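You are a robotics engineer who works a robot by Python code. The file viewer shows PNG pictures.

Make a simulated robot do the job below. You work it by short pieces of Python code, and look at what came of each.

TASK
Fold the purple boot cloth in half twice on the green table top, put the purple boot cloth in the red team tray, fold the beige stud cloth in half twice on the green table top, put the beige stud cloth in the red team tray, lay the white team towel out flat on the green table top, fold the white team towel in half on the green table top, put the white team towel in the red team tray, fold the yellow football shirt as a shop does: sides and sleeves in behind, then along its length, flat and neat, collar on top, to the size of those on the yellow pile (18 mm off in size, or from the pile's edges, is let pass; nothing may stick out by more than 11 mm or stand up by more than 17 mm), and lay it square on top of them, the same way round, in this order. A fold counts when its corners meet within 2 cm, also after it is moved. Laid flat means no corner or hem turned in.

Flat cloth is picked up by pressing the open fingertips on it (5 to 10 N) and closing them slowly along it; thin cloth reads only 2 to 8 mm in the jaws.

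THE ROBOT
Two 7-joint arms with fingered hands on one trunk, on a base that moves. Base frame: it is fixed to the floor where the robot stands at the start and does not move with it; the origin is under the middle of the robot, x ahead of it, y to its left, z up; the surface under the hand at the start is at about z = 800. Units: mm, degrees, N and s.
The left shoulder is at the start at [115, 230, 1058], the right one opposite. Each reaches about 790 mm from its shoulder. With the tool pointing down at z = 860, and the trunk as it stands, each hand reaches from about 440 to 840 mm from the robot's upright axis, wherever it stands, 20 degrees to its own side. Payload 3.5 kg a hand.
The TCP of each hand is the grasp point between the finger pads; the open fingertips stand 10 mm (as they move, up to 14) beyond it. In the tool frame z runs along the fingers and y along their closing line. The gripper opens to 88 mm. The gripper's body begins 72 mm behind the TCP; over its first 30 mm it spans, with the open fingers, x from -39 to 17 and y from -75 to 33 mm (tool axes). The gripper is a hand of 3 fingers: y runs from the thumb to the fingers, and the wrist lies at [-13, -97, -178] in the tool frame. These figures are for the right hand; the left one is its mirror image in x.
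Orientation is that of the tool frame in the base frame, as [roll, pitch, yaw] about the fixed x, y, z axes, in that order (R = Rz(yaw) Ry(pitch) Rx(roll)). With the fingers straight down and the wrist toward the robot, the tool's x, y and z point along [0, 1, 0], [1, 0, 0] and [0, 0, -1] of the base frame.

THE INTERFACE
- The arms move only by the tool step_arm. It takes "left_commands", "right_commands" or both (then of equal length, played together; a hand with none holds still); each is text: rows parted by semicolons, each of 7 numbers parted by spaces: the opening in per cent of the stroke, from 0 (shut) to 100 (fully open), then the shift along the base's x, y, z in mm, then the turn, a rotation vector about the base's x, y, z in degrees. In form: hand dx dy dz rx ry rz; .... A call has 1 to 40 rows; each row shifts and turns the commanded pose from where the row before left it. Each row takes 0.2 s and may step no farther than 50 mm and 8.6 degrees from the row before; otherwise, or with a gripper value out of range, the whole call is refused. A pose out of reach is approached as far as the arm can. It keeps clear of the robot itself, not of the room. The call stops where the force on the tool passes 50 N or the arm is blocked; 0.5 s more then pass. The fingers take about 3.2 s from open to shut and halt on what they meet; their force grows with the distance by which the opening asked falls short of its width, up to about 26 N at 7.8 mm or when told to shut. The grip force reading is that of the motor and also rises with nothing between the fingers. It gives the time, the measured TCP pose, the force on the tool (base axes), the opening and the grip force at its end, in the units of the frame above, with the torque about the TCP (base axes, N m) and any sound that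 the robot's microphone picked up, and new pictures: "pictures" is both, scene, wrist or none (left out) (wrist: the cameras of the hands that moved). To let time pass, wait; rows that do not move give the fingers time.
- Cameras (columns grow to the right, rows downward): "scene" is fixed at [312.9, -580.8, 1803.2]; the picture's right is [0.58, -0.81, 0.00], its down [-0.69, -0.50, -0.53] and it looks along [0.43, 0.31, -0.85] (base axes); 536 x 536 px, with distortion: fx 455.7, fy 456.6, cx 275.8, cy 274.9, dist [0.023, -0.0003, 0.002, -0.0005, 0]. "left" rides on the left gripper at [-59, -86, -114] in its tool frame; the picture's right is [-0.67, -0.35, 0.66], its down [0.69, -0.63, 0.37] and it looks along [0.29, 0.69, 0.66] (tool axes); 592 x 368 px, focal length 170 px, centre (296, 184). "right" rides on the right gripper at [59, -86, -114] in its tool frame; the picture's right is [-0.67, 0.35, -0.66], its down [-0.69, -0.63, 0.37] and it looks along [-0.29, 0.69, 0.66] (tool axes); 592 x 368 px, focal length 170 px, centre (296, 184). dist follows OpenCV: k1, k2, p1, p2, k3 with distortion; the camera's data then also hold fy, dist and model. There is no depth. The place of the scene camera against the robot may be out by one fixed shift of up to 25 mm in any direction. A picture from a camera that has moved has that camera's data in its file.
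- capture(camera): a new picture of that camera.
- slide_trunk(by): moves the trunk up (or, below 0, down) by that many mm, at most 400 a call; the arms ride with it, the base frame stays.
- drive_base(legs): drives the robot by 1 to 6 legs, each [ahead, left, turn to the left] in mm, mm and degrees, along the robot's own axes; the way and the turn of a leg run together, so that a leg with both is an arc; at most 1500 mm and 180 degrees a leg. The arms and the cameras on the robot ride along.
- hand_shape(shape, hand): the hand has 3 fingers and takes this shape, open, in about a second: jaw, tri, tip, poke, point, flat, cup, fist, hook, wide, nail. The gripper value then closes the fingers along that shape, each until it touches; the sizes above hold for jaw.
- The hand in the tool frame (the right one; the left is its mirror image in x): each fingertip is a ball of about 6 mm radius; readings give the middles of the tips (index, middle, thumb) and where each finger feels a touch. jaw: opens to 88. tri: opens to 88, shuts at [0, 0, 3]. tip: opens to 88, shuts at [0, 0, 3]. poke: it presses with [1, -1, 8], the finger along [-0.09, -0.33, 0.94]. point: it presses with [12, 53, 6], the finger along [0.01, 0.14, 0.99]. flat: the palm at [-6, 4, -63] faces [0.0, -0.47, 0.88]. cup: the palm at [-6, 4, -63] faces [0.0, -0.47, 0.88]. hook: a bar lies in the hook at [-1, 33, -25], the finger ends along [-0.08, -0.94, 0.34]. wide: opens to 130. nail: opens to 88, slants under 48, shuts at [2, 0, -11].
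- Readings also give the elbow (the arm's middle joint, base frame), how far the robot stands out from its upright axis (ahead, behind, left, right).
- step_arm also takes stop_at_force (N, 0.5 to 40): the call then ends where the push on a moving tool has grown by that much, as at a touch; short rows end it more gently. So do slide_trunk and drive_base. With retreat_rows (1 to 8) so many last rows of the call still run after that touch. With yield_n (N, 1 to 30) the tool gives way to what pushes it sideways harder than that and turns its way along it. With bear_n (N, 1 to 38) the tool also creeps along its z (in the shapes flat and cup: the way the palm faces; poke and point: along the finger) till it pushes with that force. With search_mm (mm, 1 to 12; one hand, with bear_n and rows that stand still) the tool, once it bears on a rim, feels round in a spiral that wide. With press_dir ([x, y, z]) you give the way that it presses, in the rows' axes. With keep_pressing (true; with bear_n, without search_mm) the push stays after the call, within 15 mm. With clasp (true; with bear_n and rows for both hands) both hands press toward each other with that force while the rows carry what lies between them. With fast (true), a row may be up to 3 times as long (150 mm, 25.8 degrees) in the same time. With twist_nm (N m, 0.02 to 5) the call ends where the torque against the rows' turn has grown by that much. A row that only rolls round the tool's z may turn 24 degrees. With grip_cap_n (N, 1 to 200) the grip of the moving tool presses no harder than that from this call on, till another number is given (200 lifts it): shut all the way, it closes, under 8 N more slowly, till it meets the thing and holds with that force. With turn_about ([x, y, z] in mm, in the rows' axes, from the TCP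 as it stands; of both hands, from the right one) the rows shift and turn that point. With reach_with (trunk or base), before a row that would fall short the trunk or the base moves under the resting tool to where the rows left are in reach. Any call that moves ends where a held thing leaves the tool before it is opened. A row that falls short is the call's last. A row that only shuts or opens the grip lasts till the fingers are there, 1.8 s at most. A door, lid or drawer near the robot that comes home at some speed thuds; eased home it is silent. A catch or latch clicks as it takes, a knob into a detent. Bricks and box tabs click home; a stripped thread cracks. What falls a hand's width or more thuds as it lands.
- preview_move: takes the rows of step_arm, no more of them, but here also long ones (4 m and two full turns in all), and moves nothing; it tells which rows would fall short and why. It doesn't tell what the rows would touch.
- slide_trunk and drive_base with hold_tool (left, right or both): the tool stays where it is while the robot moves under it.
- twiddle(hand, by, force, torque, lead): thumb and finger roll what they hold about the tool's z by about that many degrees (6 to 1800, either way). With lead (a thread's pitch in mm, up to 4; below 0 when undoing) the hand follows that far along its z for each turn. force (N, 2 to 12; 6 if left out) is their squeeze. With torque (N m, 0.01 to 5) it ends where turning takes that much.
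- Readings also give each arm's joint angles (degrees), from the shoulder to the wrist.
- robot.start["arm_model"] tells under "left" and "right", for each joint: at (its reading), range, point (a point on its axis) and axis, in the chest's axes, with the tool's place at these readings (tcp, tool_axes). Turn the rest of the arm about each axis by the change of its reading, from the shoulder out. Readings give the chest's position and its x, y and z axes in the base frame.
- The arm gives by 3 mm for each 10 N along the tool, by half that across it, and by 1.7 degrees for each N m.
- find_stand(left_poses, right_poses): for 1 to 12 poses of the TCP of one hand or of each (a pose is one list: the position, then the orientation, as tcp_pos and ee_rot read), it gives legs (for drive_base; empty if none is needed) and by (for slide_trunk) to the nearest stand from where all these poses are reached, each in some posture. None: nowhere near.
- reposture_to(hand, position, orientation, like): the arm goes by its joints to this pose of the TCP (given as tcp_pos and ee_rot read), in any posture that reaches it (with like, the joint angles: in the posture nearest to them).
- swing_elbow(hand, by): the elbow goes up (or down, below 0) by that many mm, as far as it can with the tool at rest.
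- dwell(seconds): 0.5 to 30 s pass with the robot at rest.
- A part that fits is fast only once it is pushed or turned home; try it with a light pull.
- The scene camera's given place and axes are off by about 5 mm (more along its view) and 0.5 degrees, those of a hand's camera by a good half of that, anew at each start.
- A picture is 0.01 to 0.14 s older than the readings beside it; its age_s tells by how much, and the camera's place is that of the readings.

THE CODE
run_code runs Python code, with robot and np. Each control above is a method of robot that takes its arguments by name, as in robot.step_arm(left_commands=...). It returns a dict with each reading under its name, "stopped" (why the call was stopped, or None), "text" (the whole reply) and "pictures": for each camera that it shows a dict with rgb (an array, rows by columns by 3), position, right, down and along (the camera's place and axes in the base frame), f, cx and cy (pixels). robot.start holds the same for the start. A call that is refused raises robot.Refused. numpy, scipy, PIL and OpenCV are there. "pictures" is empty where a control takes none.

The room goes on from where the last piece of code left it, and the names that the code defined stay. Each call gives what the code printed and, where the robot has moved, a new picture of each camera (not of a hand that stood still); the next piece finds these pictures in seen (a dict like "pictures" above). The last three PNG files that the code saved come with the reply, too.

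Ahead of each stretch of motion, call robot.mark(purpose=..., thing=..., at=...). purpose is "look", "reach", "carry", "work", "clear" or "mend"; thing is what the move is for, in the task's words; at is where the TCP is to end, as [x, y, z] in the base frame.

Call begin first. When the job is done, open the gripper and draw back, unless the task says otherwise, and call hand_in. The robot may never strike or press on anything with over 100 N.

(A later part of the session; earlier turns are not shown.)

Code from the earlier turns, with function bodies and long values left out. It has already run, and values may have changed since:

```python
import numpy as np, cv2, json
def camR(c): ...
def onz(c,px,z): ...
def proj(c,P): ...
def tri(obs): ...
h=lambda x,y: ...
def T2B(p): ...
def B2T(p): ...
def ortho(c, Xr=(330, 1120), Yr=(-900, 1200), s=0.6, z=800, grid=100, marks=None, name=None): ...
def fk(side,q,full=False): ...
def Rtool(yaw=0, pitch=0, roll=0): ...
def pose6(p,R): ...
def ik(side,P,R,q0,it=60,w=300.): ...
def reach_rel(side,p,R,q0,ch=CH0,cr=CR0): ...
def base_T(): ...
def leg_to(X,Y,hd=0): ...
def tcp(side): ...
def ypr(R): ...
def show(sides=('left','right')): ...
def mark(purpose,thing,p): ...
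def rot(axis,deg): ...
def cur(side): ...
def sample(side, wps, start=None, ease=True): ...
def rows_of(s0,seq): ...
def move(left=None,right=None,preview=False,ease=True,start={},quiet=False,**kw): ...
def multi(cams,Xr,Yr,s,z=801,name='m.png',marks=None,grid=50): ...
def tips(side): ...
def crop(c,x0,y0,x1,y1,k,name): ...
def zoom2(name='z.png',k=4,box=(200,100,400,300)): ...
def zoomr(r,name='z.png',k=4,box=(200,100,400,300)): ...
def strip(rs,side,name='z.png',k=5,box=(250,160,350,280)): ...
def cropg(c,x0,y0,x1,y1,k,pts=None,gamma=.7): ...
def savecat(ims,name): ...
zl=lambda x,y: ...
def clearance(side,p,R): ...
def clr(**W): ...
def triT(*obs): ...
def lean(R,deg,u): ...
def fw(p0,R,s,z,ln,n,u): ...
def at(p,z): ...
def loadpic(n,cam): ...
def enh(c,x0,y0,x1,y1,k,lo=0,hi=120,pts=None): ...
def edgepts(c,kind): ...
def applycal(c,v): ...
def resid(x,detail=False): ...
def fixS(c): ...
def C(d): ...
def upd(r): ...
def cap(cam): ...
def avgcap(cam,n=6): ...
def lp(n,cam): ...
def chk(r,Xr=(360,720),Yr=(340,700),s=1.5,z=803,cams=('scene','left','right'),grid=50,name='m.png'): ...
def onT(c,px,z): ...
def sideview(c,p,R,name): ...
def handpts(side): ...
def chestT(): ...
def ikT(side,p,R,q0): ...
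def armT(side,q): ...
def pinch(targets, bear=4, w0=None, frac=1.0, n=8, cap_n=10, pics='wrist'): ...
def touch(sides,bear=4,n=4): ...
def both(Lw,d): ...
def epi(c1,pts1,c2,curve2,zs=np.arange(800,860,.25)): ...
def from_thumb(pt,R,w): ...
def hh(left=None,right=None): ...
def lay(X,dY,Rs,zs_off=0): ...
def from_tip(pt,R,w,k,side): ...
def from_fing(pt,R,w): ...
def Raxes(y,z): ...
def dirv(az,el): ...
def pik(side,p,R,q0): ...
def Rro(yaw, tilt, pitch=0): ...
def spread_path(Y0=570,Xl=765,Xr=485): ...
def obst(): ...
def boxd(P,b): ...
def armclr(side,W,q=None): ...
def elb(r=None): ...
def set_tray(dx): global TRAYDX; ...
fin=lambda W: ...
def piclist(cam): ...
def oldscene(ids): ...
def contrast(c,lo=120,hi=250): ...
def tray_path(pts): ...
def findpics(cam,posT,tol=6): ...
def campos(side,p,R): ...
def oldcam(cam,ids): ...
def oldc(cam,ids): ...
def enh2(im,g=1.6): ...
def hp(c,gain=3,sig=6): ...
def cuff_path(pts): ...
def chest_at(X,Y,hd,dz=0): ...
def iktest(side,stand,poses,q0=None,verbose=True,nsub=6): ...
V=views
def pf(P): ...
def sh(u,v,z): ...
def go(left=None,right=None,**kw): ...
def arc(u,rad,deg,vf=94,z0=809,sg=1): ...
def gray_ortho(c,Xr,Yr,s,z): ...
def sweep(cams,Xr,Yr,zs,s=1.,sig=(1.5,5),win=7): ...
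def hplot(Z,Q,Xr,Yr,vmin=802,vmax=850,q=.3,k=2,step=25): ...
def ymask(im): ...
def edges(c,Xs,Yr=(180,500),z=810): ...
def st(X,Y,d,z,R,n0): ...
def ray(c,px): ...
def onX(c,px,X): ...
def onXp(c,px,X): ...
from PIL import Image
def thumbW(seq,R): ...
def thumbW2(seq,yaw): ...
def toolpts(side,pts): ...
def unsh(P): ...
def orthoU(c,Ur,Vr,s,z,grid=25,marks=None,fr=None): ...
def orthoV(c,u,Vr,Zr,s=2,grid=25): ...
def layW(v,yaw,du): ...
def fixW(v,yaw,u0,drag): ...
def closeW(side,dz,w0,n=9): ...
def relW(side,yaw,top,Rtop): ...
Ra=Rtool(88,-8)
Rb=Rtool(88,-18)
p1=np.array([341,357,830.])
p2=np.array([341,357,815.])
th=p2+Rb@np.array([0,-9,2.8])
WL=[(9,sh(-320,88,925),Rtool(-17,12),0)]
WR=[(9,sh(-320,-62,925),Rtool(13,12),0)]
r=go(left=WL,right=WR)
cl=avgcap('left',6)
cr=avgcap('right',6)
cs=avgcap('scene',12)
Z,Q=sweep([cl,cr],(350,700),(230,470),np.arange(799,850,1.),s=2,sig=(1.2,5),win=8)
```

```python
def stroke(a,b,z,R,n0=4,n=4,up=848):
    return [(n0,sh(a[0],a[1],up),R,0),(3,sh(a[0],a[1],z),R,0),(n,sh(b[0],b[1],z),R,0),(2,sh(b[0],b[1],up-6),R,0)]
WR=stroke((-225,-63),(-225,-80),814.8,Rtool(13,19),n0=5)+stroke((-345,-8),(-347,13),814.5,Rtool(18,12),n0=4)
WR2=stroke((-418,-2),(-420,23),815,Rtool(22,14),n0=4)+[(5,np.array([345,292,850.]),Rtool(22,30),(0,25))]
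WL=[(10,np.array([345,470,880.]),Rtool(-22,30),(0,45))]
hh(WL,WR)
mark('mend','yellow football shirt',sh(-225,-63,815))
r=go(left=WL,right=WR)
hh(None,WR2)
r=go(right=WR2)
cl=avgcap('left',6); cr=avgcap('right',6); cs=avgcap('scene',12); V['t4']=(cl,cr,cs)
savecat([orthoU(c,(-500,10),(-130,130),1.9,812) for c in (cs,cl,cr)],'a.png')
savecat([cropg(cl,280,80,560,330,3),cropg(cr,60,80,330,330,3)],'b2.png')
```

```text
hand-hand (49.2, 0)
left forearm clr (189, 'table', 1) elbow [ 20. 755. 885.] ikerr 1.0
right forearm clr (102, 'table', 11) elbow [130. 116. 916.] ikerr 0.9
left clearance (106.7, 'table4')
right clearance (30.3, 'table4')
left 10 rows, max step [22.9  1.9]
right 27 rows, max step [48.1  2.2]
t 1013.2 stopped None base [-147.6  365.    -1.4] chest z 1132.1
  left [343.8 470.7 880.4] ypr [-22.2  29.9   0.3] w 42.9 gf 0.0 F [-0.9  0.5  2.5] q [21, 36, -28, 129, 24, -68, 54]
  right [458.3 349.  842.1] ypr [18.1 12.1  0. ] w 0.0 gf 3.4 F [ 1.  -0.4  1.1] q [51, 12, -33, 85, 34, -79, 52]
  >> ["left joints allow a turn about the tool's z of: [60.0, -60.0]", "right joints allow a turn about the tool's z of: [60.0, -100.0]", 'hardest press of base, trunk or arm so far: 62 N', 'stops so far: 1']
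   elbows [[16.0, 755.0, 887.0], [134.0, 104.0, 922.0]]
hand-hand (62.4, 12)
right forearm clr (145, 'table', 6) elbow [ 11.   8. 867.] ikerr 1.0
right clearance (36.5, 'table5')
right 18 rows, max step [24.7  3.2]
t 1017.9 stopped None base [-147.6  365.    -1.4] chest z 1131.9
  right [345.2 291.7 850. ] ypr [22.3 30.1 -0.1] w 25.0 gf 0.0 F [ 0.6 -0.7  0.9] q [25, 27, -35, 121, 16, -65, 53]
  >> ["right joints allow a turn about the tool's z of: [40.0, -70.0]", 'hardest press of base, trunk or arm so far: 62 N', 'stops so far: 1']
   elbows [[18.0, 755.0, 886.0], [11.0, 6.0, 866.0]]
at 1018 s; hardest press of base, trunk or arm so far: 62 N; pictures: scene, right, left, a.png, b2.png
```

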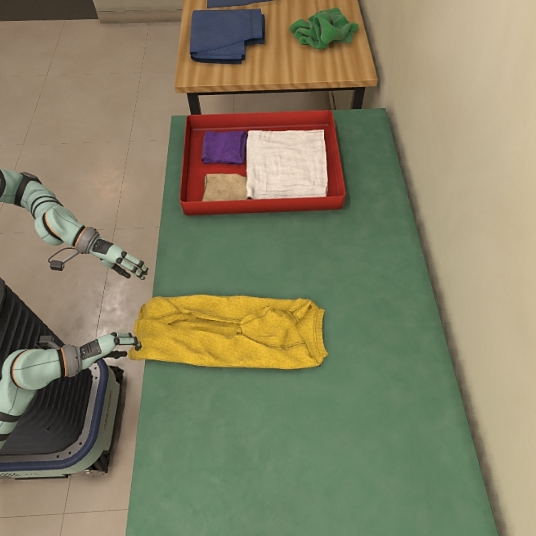

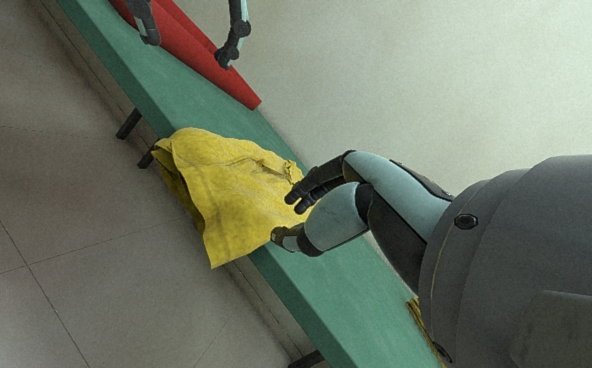

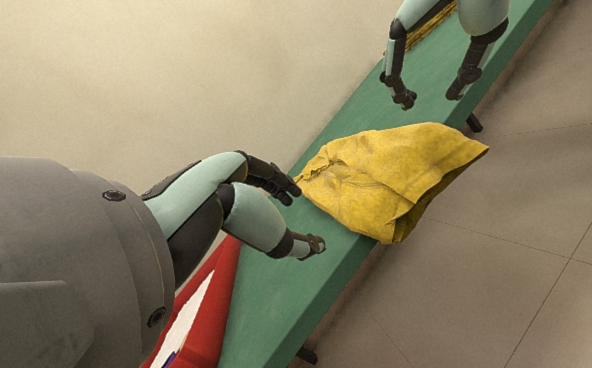

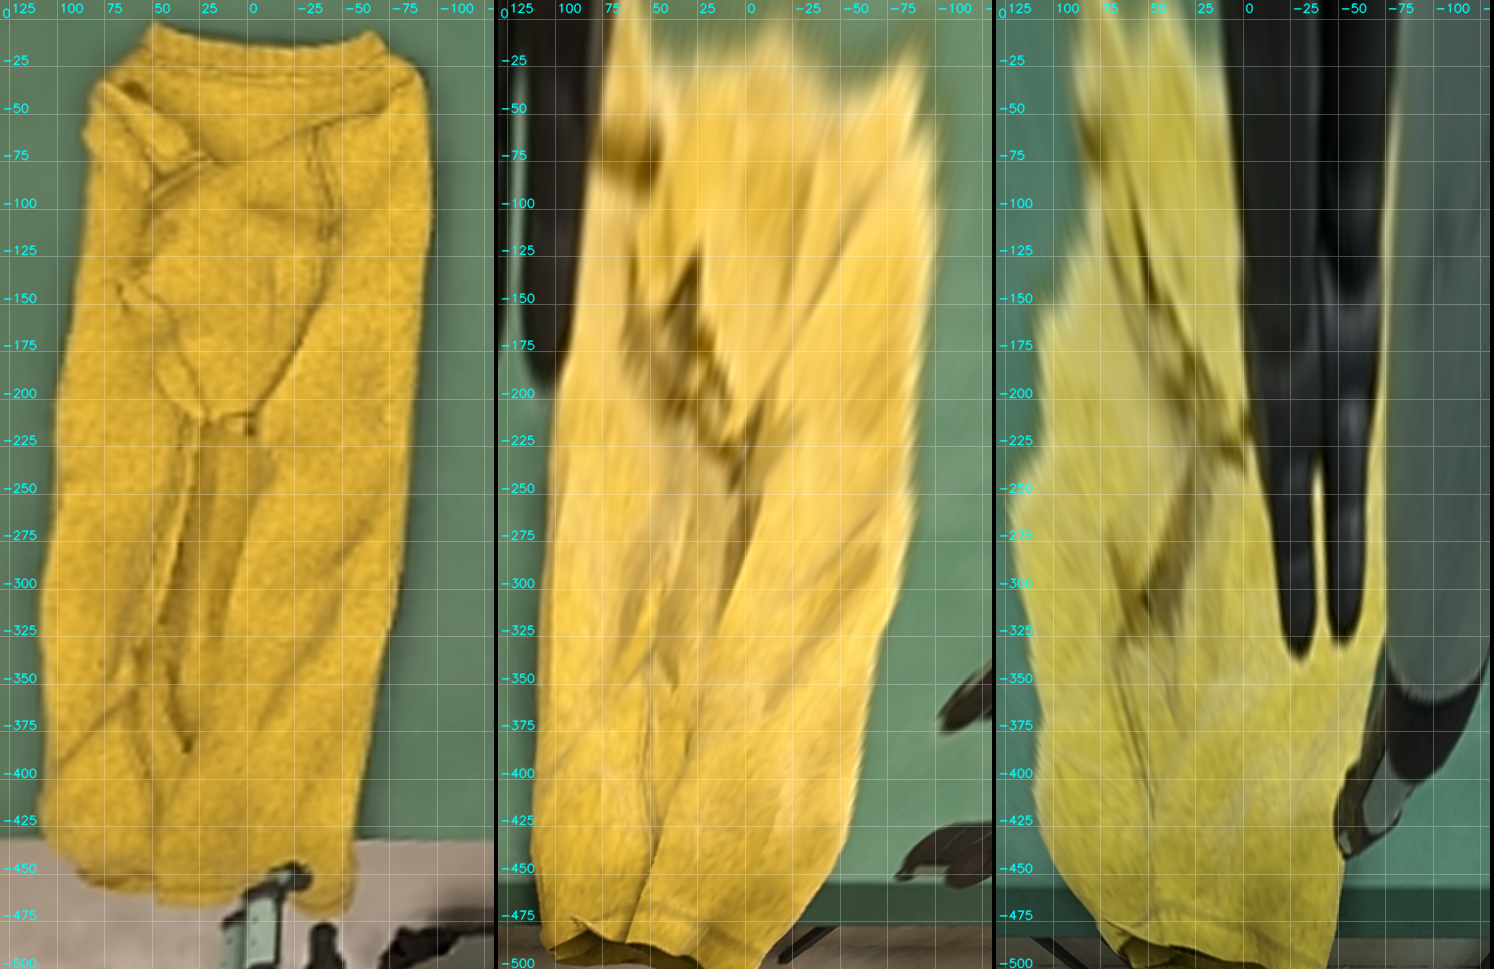

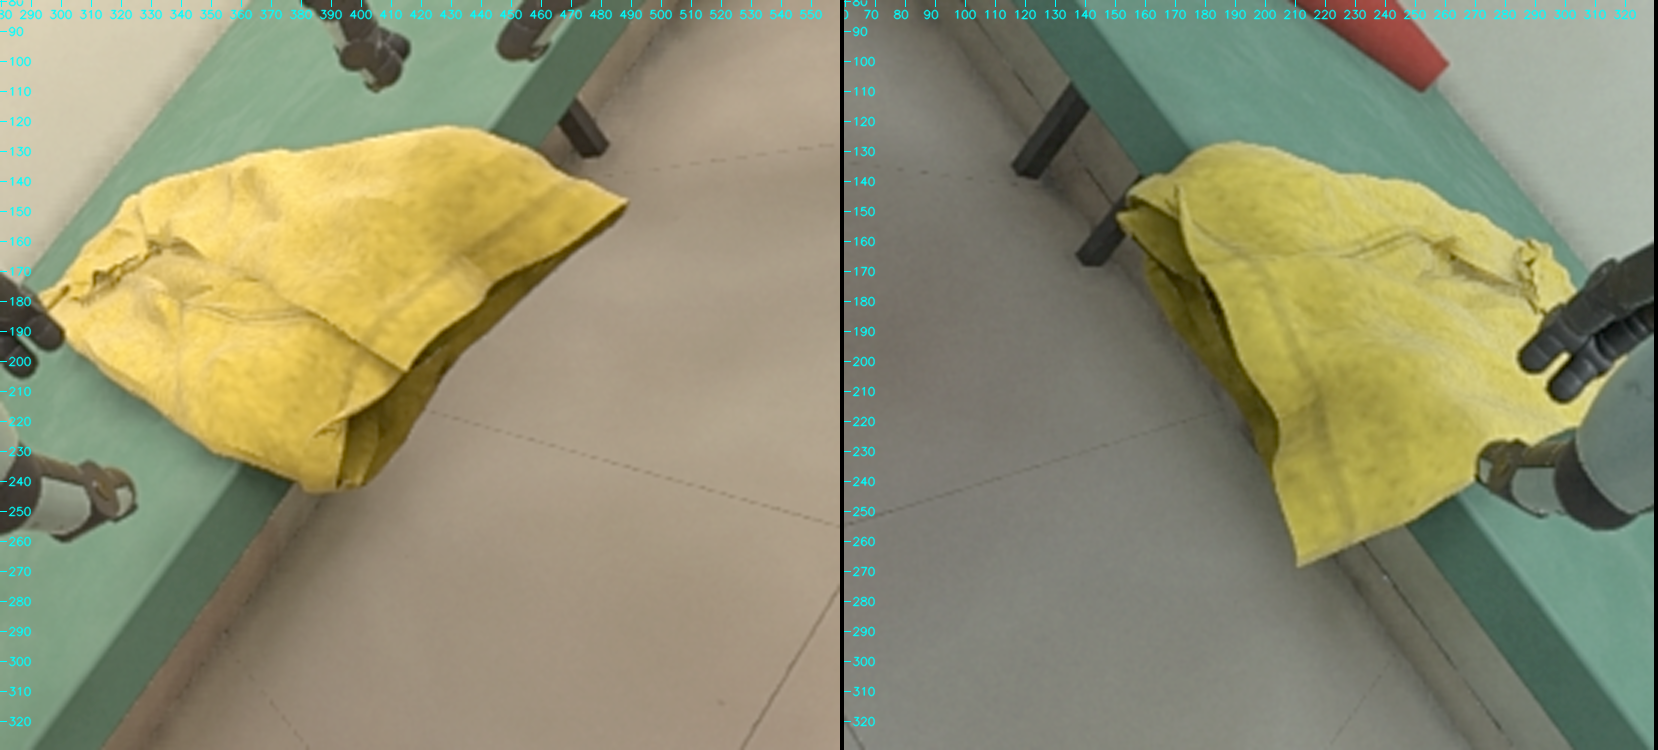

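```python
a_=np.radians(-4.5); SO=np.array([801.,330.]); eu=np.array([np.cos(a_),np.sin(a_)]); ev=np.array([-np.sin(a_),np.cos(a_)])
for nm,a,b in (('Rcorner',(489,146.5),(211,268)),('Rflap corner',(415.5,203),(176,166)),('Lcorner',(401,241),(151,150)),('mid kink',(441,178),(204,218))):
    P,res=triT((cl,a),(cr,b)); print(nm,P,unsh(P),res)
def orthoX(c,X,Yr,Zr,s=4,grid=20):
    c=fixS(c); H=int((Zr[1]-Zr[0])*s);W=int((Yr[1]-Yr[0])*s)
    Zz=Zr[1]-(np.arange(H)+.5)/s;Yy=Yr[1]-(np.arange(W)+.5)/s
    ZZ,YY=np.meshgrid(Zz,Yy,indexing='ij')
    uv=proj(c,T2B(np.c_[np.full(ZZ.size,X),YY.ravel(),ZZ.ravel()])).astype(np.float32).reshape(H,W,2)
    im=cv2.remap(np.ascontiguousarray(c['rgb']),uv[...,0],uv[...,1],cv2.INTER_CUBIC); im=(255*(im/255.)**.7).astype(np.uint8); ov=im.copy()
    zs=range(int(np.ceil(Zr[0]/grid))*grid,Zr[1],grid); vs=range(int(np.ceil(Yr[0]/grid))*grid,Yr[1],grid)
    for x in zs: r_=int((Zr[1]-x)*s);cv2.line(ov,(0,r_),(W,r_),(255,255,255),1)
    for y in vs: q=int((Yr[1]-y)*s);cv2.line(ov,(q,0),(q,H),(255,255,255),1)
    im=cv2.addWeighted(im,.75,ov,.25,0)
    for x in zs: cv2.putText(im,str(x),(2,int((Zr[1]-x)*s)-2),0,.45,(0,255,255),1,cv2.LINE_AA)
    for y in vs: cv2.putText(im,str(y),(int((Yr[1]-y)*s)+2,12),0,.45,(0,255,255),1,cv2.LINE_AA)
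    return im
Image.fromarray(np.concatenate([orthoX(c,352,(250,480),(740,840),5) for c in (cl,cr)],0)).save('a.png')
Image.fromarray(orthoU(cs,(-500,15),(-125,125),2.2,810)).save('b2.png')
print([B2T(np.array(c['position'])).round() for c in (cl,cr)])
```

```text
Rcorner [325.8, 298.3, 772.8] (-471.2, -68.9) [[0.0, 0.0], [0.0, -0.0]]
Rflap corner [333.5, 392.0, 798.7] (-470.9, 25.1) [[-0.9, -0.6], [-1.0, 0.3]]
Lcorner [339.1, 428.1, 781.2] (-468.2, 61.6) [[-1.4, -1.1], [-1.8, 0.4]]
mid kink [348.0, 342.6, 776.0] (-452.6, -23.0) [[-1.0, -0.6], [-1.1, 0.6]]
[array([201., 464., 934.]), array([205., 295., 907.])]
at 1018 s; hardest press of base, trunk or arm so far: 62 N; pictures: a.png, b2.png
```

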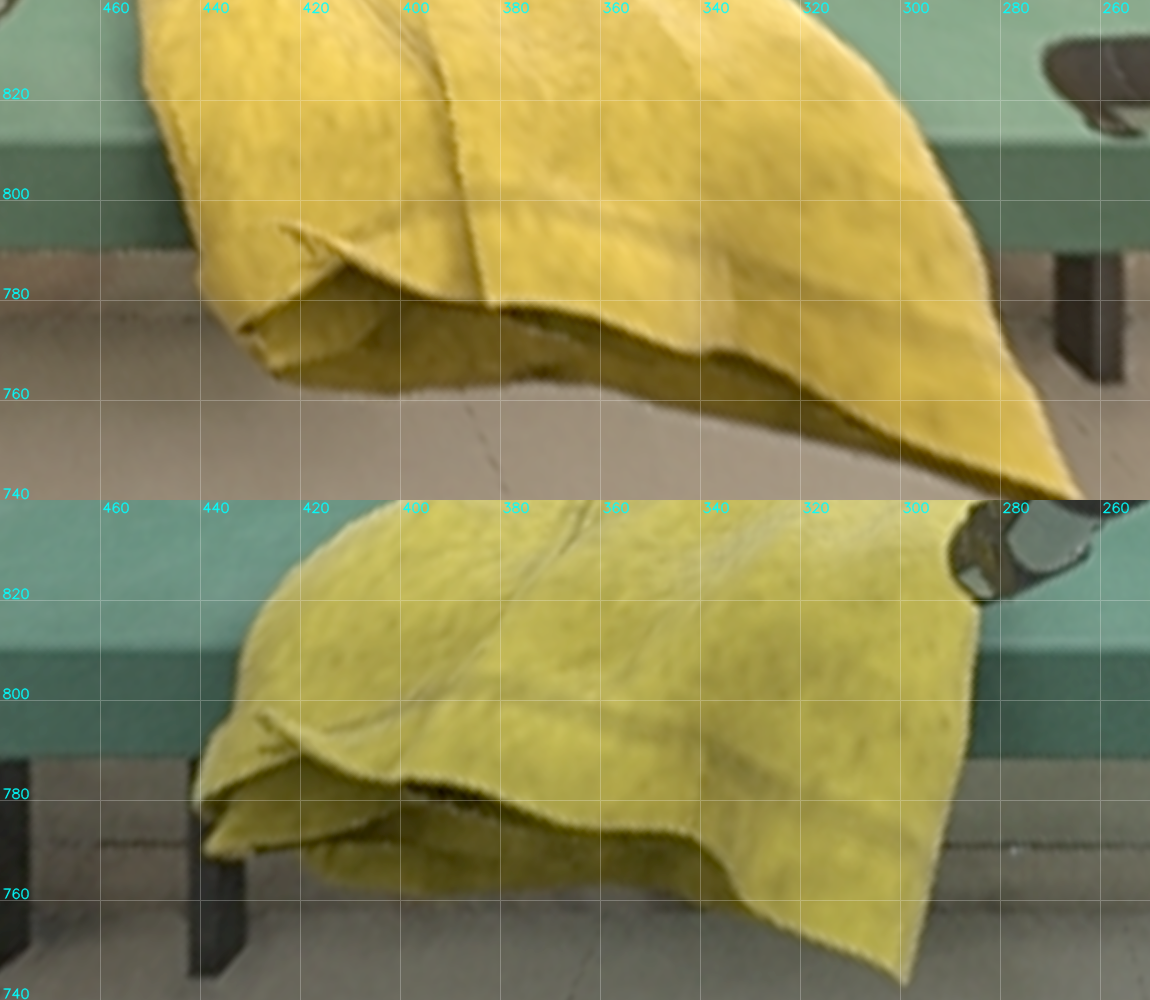

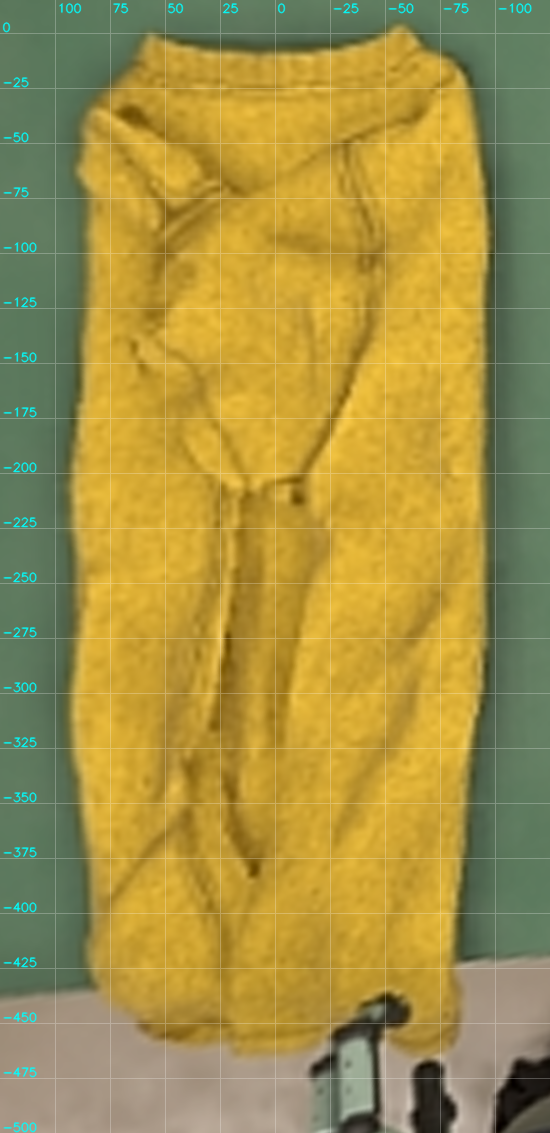

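```python
def pushW(v,yaw,first):
    R=Rtool(yaw,22)
    return first+[(7,sh(-232,v,850),R,0),(3,sh(-230,v,813),R,0),(1,None,None,0),(5,sh(-209,v,813),R,0),(3,sh(-215,v,850),R,0)]
WL=pushW(62,-19,[(3,np.array([400,450,885.]),Rtool(-21,28),0)]); WR=pushW(-62,10,[(3,np.array([400,288,872.]),Rtool(18,28),0)])
hh(WL,WR)
mark('mend','yellow football shirt',WL[-2][1])
r=go(left=WL,right=WR)
cs=avgcap('scene',12); cl=avgcap('left',6); cr=avgcap('right',6); V['t5']=(cl,cr,cs)
savecat([orthoU(c,(-500,45),(-125,125),1.9,812) for c in (cs,cl,cr)],'a.png')
Z,Q=sweep([cl,cr],(460,840),(220,470),np.arange(799,850,1.),s=2,sig=(1.2,5),win=8)
Image.fromarray(hplot(Z,Q,(460,840),(220,470),vmax=845,k=2.6,step=15)).save('b2.png')
```

```text
hand-hand (23.1, 9)
left forearm clr (92, 'table', 12) elbow [197. 611. 989.] ikerr 0.9
right forearm clr (92, 'table', 12) elbow [176. 110. 977.] ikerr 0.8
left clearance (26.2, 'table4')
right clearance (26.2, 'table4')
left 22 rows, max step [34.   0.9]
right 22 rows, max step [31.1  1.6]
t 1023.4 stopped None base [-147.6  365.    -1.4] chest z 1131.8
  left [592.  408.7 850. ] ypr [-18.9  22.   -0.3] w 0.0 gf 2.6 F [ 0.3 -0.4 -1.2] q [64, 19, -35, 54, 35, -43, 36]
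  right [581.5 285.4 850. ] ypr [ 9.7 22.  -0.1] w 0.0 gf 2.7 F [-0.9  0.3  1. ] q [62, 14, -30, 58, 22, -51, 47]
  >> ["left joints allow a turn about the tool's z of: [20.0, -60.0]", "right joints allow a turn about the tool's z of: [60.0, -30.0]", 'hardest press of base, trunk or arm so far: 62 N', 'stops so far: 1']
   elbows [[194.0, 614.0, 985.0], [173.0, 109.0, 970.0]]
at 1024 s; hardest press of base, trunk or arm so far: 62 N; pictures: scene, right, left, a.png, b2.png
```

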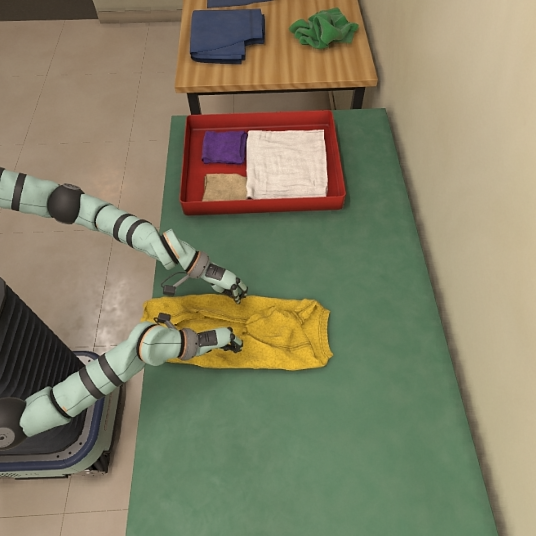

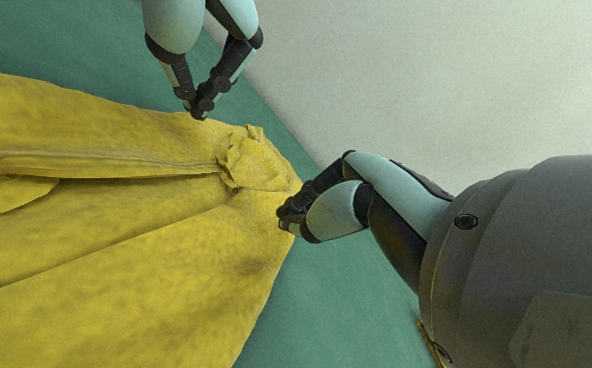

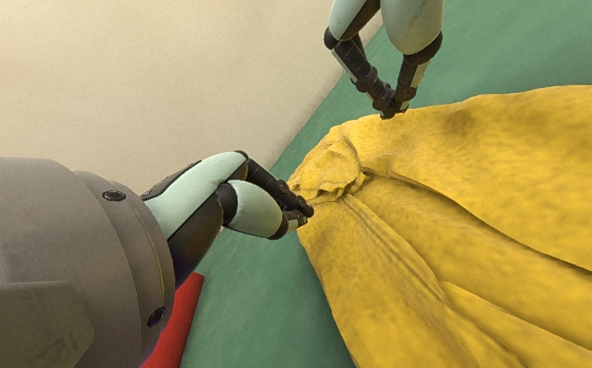

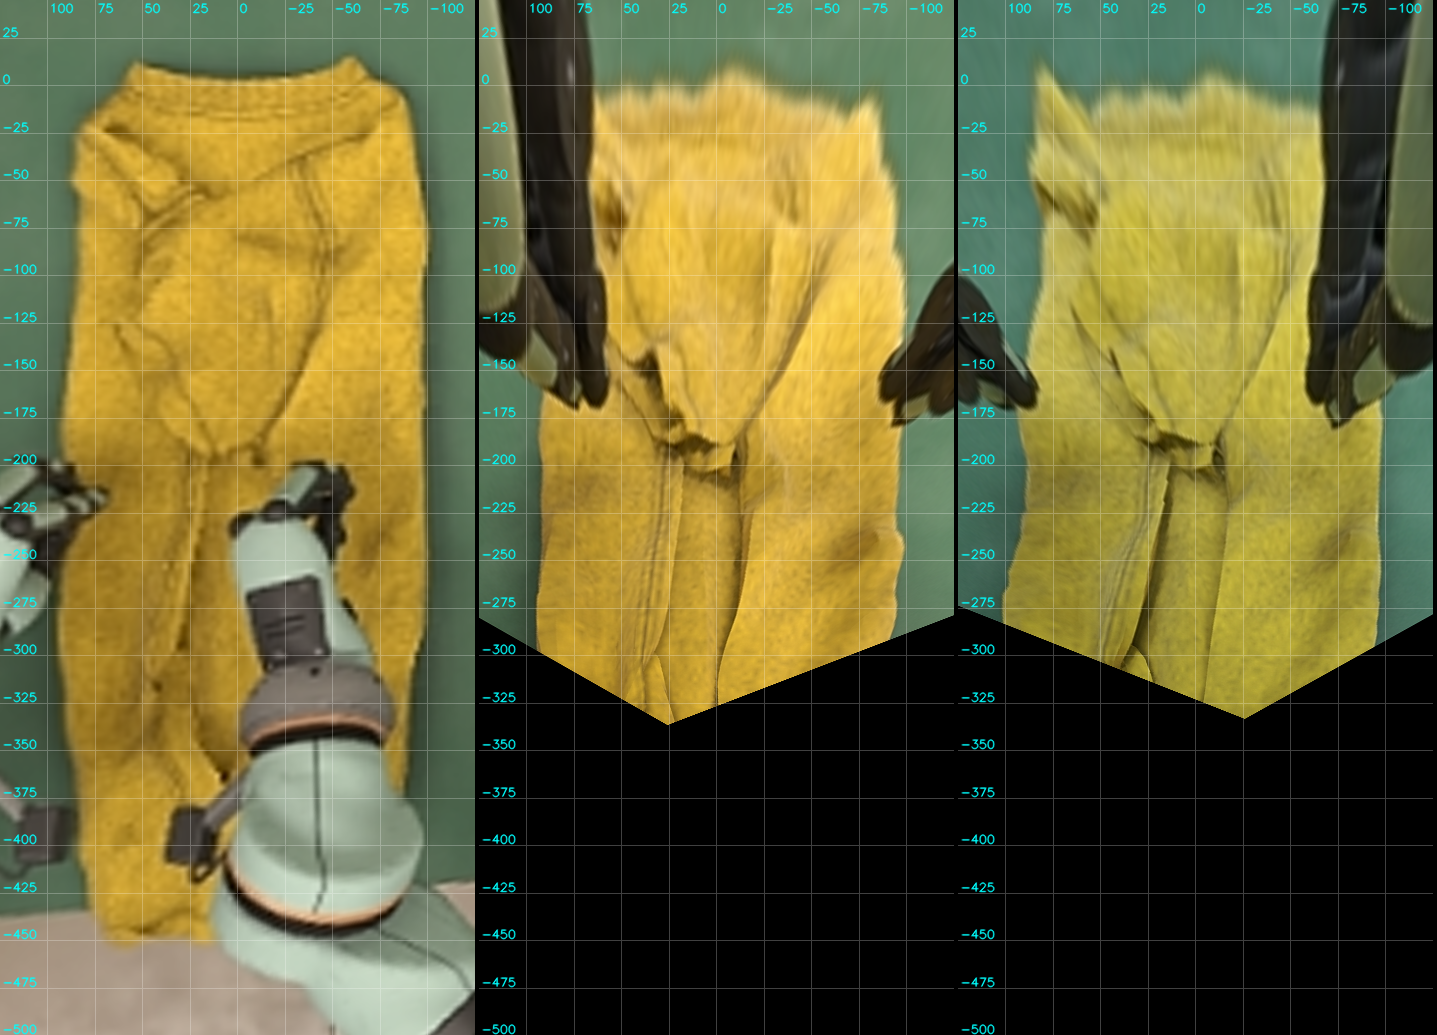

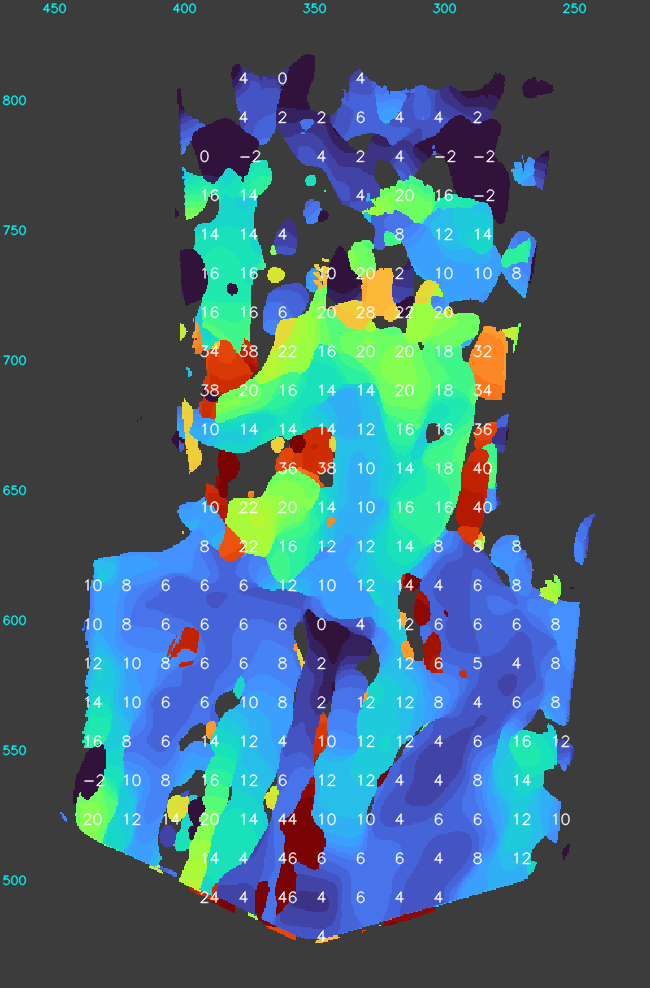

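```python
SO=SO+13*eu-4*ev
def RS(side,pitch,roll=17,yaw=6):
    sg=1 if side=='left' else -1
    return Rtool(-4.5-sg*yaw,pitch,-sg*roll)
pL=from_thumb((308,412,768),RS('left',49),74); pR=from_thumb((308,314,768),RS('right',49),74)
WL=[(6,np.array([440,420,885.]),RS('left',30,8,10),(0,30)),(5,pL+[-15,0,55],RS('left',44),(30,57)),(4,pL,RS('left',49),(57,74))]
WR=[(6,np.array([440,300,885.]),RS('right',30,8,10),(0,30)),(5,pR+[-15,0,55],RS('right',44),(30,57)),(4,pR,RS('right',49),(57,74))]
hh(WL,WR)
for s,p in (('left',pL),('right',pR)): print(p,p+RS(s,49)@np.array([0,43.3,3.2]))
for s,v in (('left',42),('right',-42)):
    o=iktest(s,(-147.6,365,-1.4),[(w[1],w[2]) for w in (WL if s=='left' else WR)]+[(sh(-445,v,818),RS(s,45)),(sh(-390,v,930),RS(s,33)),(sh(-235,v,1010),RS(s,20))])
    o=iktest(s,(95,355,-4.5),[(sh(-235,v,1010),RS(s,20)),(sh(-160,v,985),RS(s,12)),(sh(-60,v,835),RS(s,-5))],q0=o[-1][1])
# clearance between the hands at the end of the fold
def hh2(PL,RL_,PR,RR_):
    S=[]
    for s,P,R in (('left',PL,RL_),('right',PR,RR_)):
        hp=handpts(s)+[([0,0,0],16),([-11*(1 if s=='right' else -1),-20,-85],30)]
        S.append((np.array([P+R@np.array(a,float) for a,_ in hp]),np.array([b for _,b in hp])))
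    return (np.linalg.norm(S[0][0][:,None]-S[1][0][None],axis=2)-S[0][1][:,None]-S[1][1][None]).min().round(1)
for pit in (45,20,0,-8): print(pit,hh2(sh(-60,42,835),RS('left',pit),sh(-60,-42,835),RS('right',pit)))
```

```text
hand-hand (25.5, 0)
[333.90032433 408.03224107 802.20921058] [363.93236888 401.51460782 832.88047983]
[334.2021426  313.86720585 802.20921058] [364.88402532 315.6065494  832.88047983]
  left [440. 420. 885.] [-14.5  30.   -8. ] err 0.0 q [36, 25, -28, 107, 24, -63, 55] elb [ 92. 689. 890.] wr [284. 499. 988.] (157, 'table')
  left [319. 408. 857.] [-10.5  44.  -17. ] err 0.1 q [9, 21, -32, 123, -10, -39, 58] elb [-57. 692. 838.] wr [148. 505. 910.] (199, 'table')
  left [334. 408. 802.] [-10.5  49.  -17. ] err 0.0 q [4, 14, -28, 109, -29, -16, 57] elb [-83. 659. 829.] wr [160. 505. 838.] (166, 'table')
  left [373. 402. 818.] [-10.5  45.  -17. ] err 0.2 q [15, 18, -30, 107, -16, -27, 60] elb [-24. 673. 837.] wr [202. 499. 867.] (132, 'table')
  left [428. 397. 930.] [-10.5  33.  -17. ] err 0.0 q [38, 25, -28, 112, 25, -64, 63] elb [ 99. 687. 895.] wr [ 271.  492. 1017.] (185, 'table')
  left [ 583.  385. 1010.] [-10.5  20.  -17. ] err 0.2 q [74, 22, -26, 64, 54, -65, 48] elb [ 220.  620. 1037.] wr [ 449.  475. 1133.] (227, 'table')
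  left [ 583.  385. 1010.] [-10.5  20.  -17. ] err 0.1 q [47, 32, -24, 133, 60, -112, 92] elb [399. 682. 940.] wr [ 449.  475. 1133.] (46, 'tray')
  left [657. 379. 985.] [-10.5  12.  -17. ] err 0.4 q [53, 30, -24, 112, 62, -102, 81] elb [422. 666. 959.] wr [ 542.  466. 1128.] (64, 'tray')
  left [757. 372. 835.] [-10.5  -5.  -17. ] err 0.2 q [62, 20, -28, 62, 61, -77, 54] elb [446. 601. 976.] wr [ 688.  449. 1009.] (113, 'tray')
  right [440. 300. 885.] [ 5.5 30.   8. ] err 0.0 q [37, 16, -28, 104, 14, -69, 60] elb [ 74.  71. 877.] wr [273. 246. 987.] (162, 'table')
  right [319. 314. 857.] [ 1.5 44.  17. ] err 0.1 q [10, 16, -37, 121, -22, -47, 69] elb [-68.  57. 832.] wr [136. 245. 910.] (210, 'table')
  right [334. 314. 802.] [ 1.5 49.  17. ] err 0.2 q [6, 10, -33, 107, -49, -26, 79] elb [-91.  84. 826.] wr [147. 245. 838.] (178, 'table')
  right [367. 318. 818.] [ 1.5 45.  17. ] err 0.3 q [15, 13, -34, 106, -31, -36, 74] elb [-41.  72. 833.] wr [182. 249. 867.] (151, 'table')
  right [422. 314. 930.] [ 1.5 33.  17. ] err 0.0 q [36, 16, -27, 112, 16, -71, 65] elb [ 72.  70. 876.] wr [ 252.  245. 1017.] (195, 'table')
  right [ 576.  302. 1010.] [ 1.5 20.  17. ] err 0.1 q [71, 16, -18, 68, 42, -72, 54] elb [ 199.  109. 1015.] wr [ 430.  234. 1133.] (221, 'table')
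  right [ 576.  302. 1010.] [ 1.5 20.  17. ] err 0.0 q [45, 8, -22, 128, 47, -121, 82] elb [340.  94. 898.] wr [ 430.  234. 1133.] (54, 'table')
  right [651. 296. 985.] [ 1.5 12.  17. ] err 0.6 q [53, 10, -18, 108, 51, -111, 76] elb [371.  88. 928.] wr [ 523.  228. 1128.] (78, 'table')
  right [751. 288. 835.] [ 1.5 -5.  17. ] err 0.2 q [64, 9, -20, 56, 50, -79, 53] elb [407. 111. 974.] wr [ 670.  222. 1009.] (125, 'table')
45 21.4
20 16.0
0 8.0
-8 4.2
at 1024 s; hardest press of base, trunk or arm so far: 62 N; pictures: none, as the robot has not moved
```

```python
def RS(side,pitch,roll=19,yaw=7):
    sg=1 if side=='left' else -1
    return Rtool(-4.5-sg*yaw,pitch,-sg*roll)
pL=from_thumb((308,412,768),RS('left',49),74); pR=from_thumb((308,314,768),RS('right',49),74)
WL=[(6,np.array([440,420,885.]),RS('left',30,8,10),(0,30)),(5,pL+[-15,0,55],RS('left',44),(30,57)),(4,pL,RS('left',49),(57,74))]
WR=[(6,np.array([440,300,885.]),RS('right',30,8,10),(0,30)),(5,pR+[-15,0,55],RS('right',44),(30,57)),(4,pR,RS('right',49),(57,74))]
hh(WL,WR)
mark('reach','yellow football shirt',pL)
r=go(left=WL,right=WR)
cs=avgcap('scene',12); cl=avgcap('left',6); cr=avgcap('right',6); V['t6']=(cl,cr,cs)
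Image.fromarray(np.concatenate([orthoX(c,354,(260,470),(750,850),5) for c in (cl,cr)],0)).save('a.png')
savecat([cropg(cl,250,70,480,300,3),cropg(cr,110,70,340,300,3)],'b2.png')
Image.fromarray(orthoU(cs,(-500,25),(-125,125),2.2,810)).save('c2.png')
print([B2T(np.array(c['position'])).round() for c in (cl,cr)]); print(tips('left').round(),tips('right').round())
```

```text
hand-hand (25.5, 0)
left forearm clr (125, 'table', 1) elbow [-77. 669. 831.] ikerr 1.0
right forearm clr (125, 'table', 0) elbow [-92.  83. 827.] ikerr 0.2
left clearance (40.8, 'table5')
right clearance (41.5, 'table5')
left 15 rows, max step [34.3  3.4]
right 15 rows, max step [32.4  3.4]
t 1027.5 stopped None base [-147.6  365.    -1.4] chest z 1131.8
  left [332.8 407.4 802.5] ypr [-11.4  49.2 -19. ] w 76.0 gf 0.0 F [-0.3  1.8  0.5] q [5, 16, -27, 109, -23, -13, 53]
  right [333.8 314.4 802.1] ypr [ 2.5 48.8 19. ] w 74.1 gf 0.1 F [-0.6 -1.3  1.5] q [6, 12, -33, 107, -46, -23, 77]
  >> ["left joints allow a turn about the tool's z of: [220.0, -30.0]", "right joints allow a turn about the tool's z of: [20.0, -170.0]", 'hardest press of base, trunk or arm so far: 62 N', 'stops so far: 1']
   elbows [[-81.0, 666.0, 831.0], [-89.0, 75.0, 827.0]]
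[array([181., 419., 818.]), array([184., 324., 822.])]
[[361. 395. 834.]
 [367. 408. 830.]
 [306. 412. 767.]] [[363. 322. 833.]
 [368. 309. 830.]
 [305. 313. 768.]]
at 1027 s; hardest press of base, trunk or arm so far: 62 N; pictures: scene, right, left, a.png, b2.png, c2.png
```

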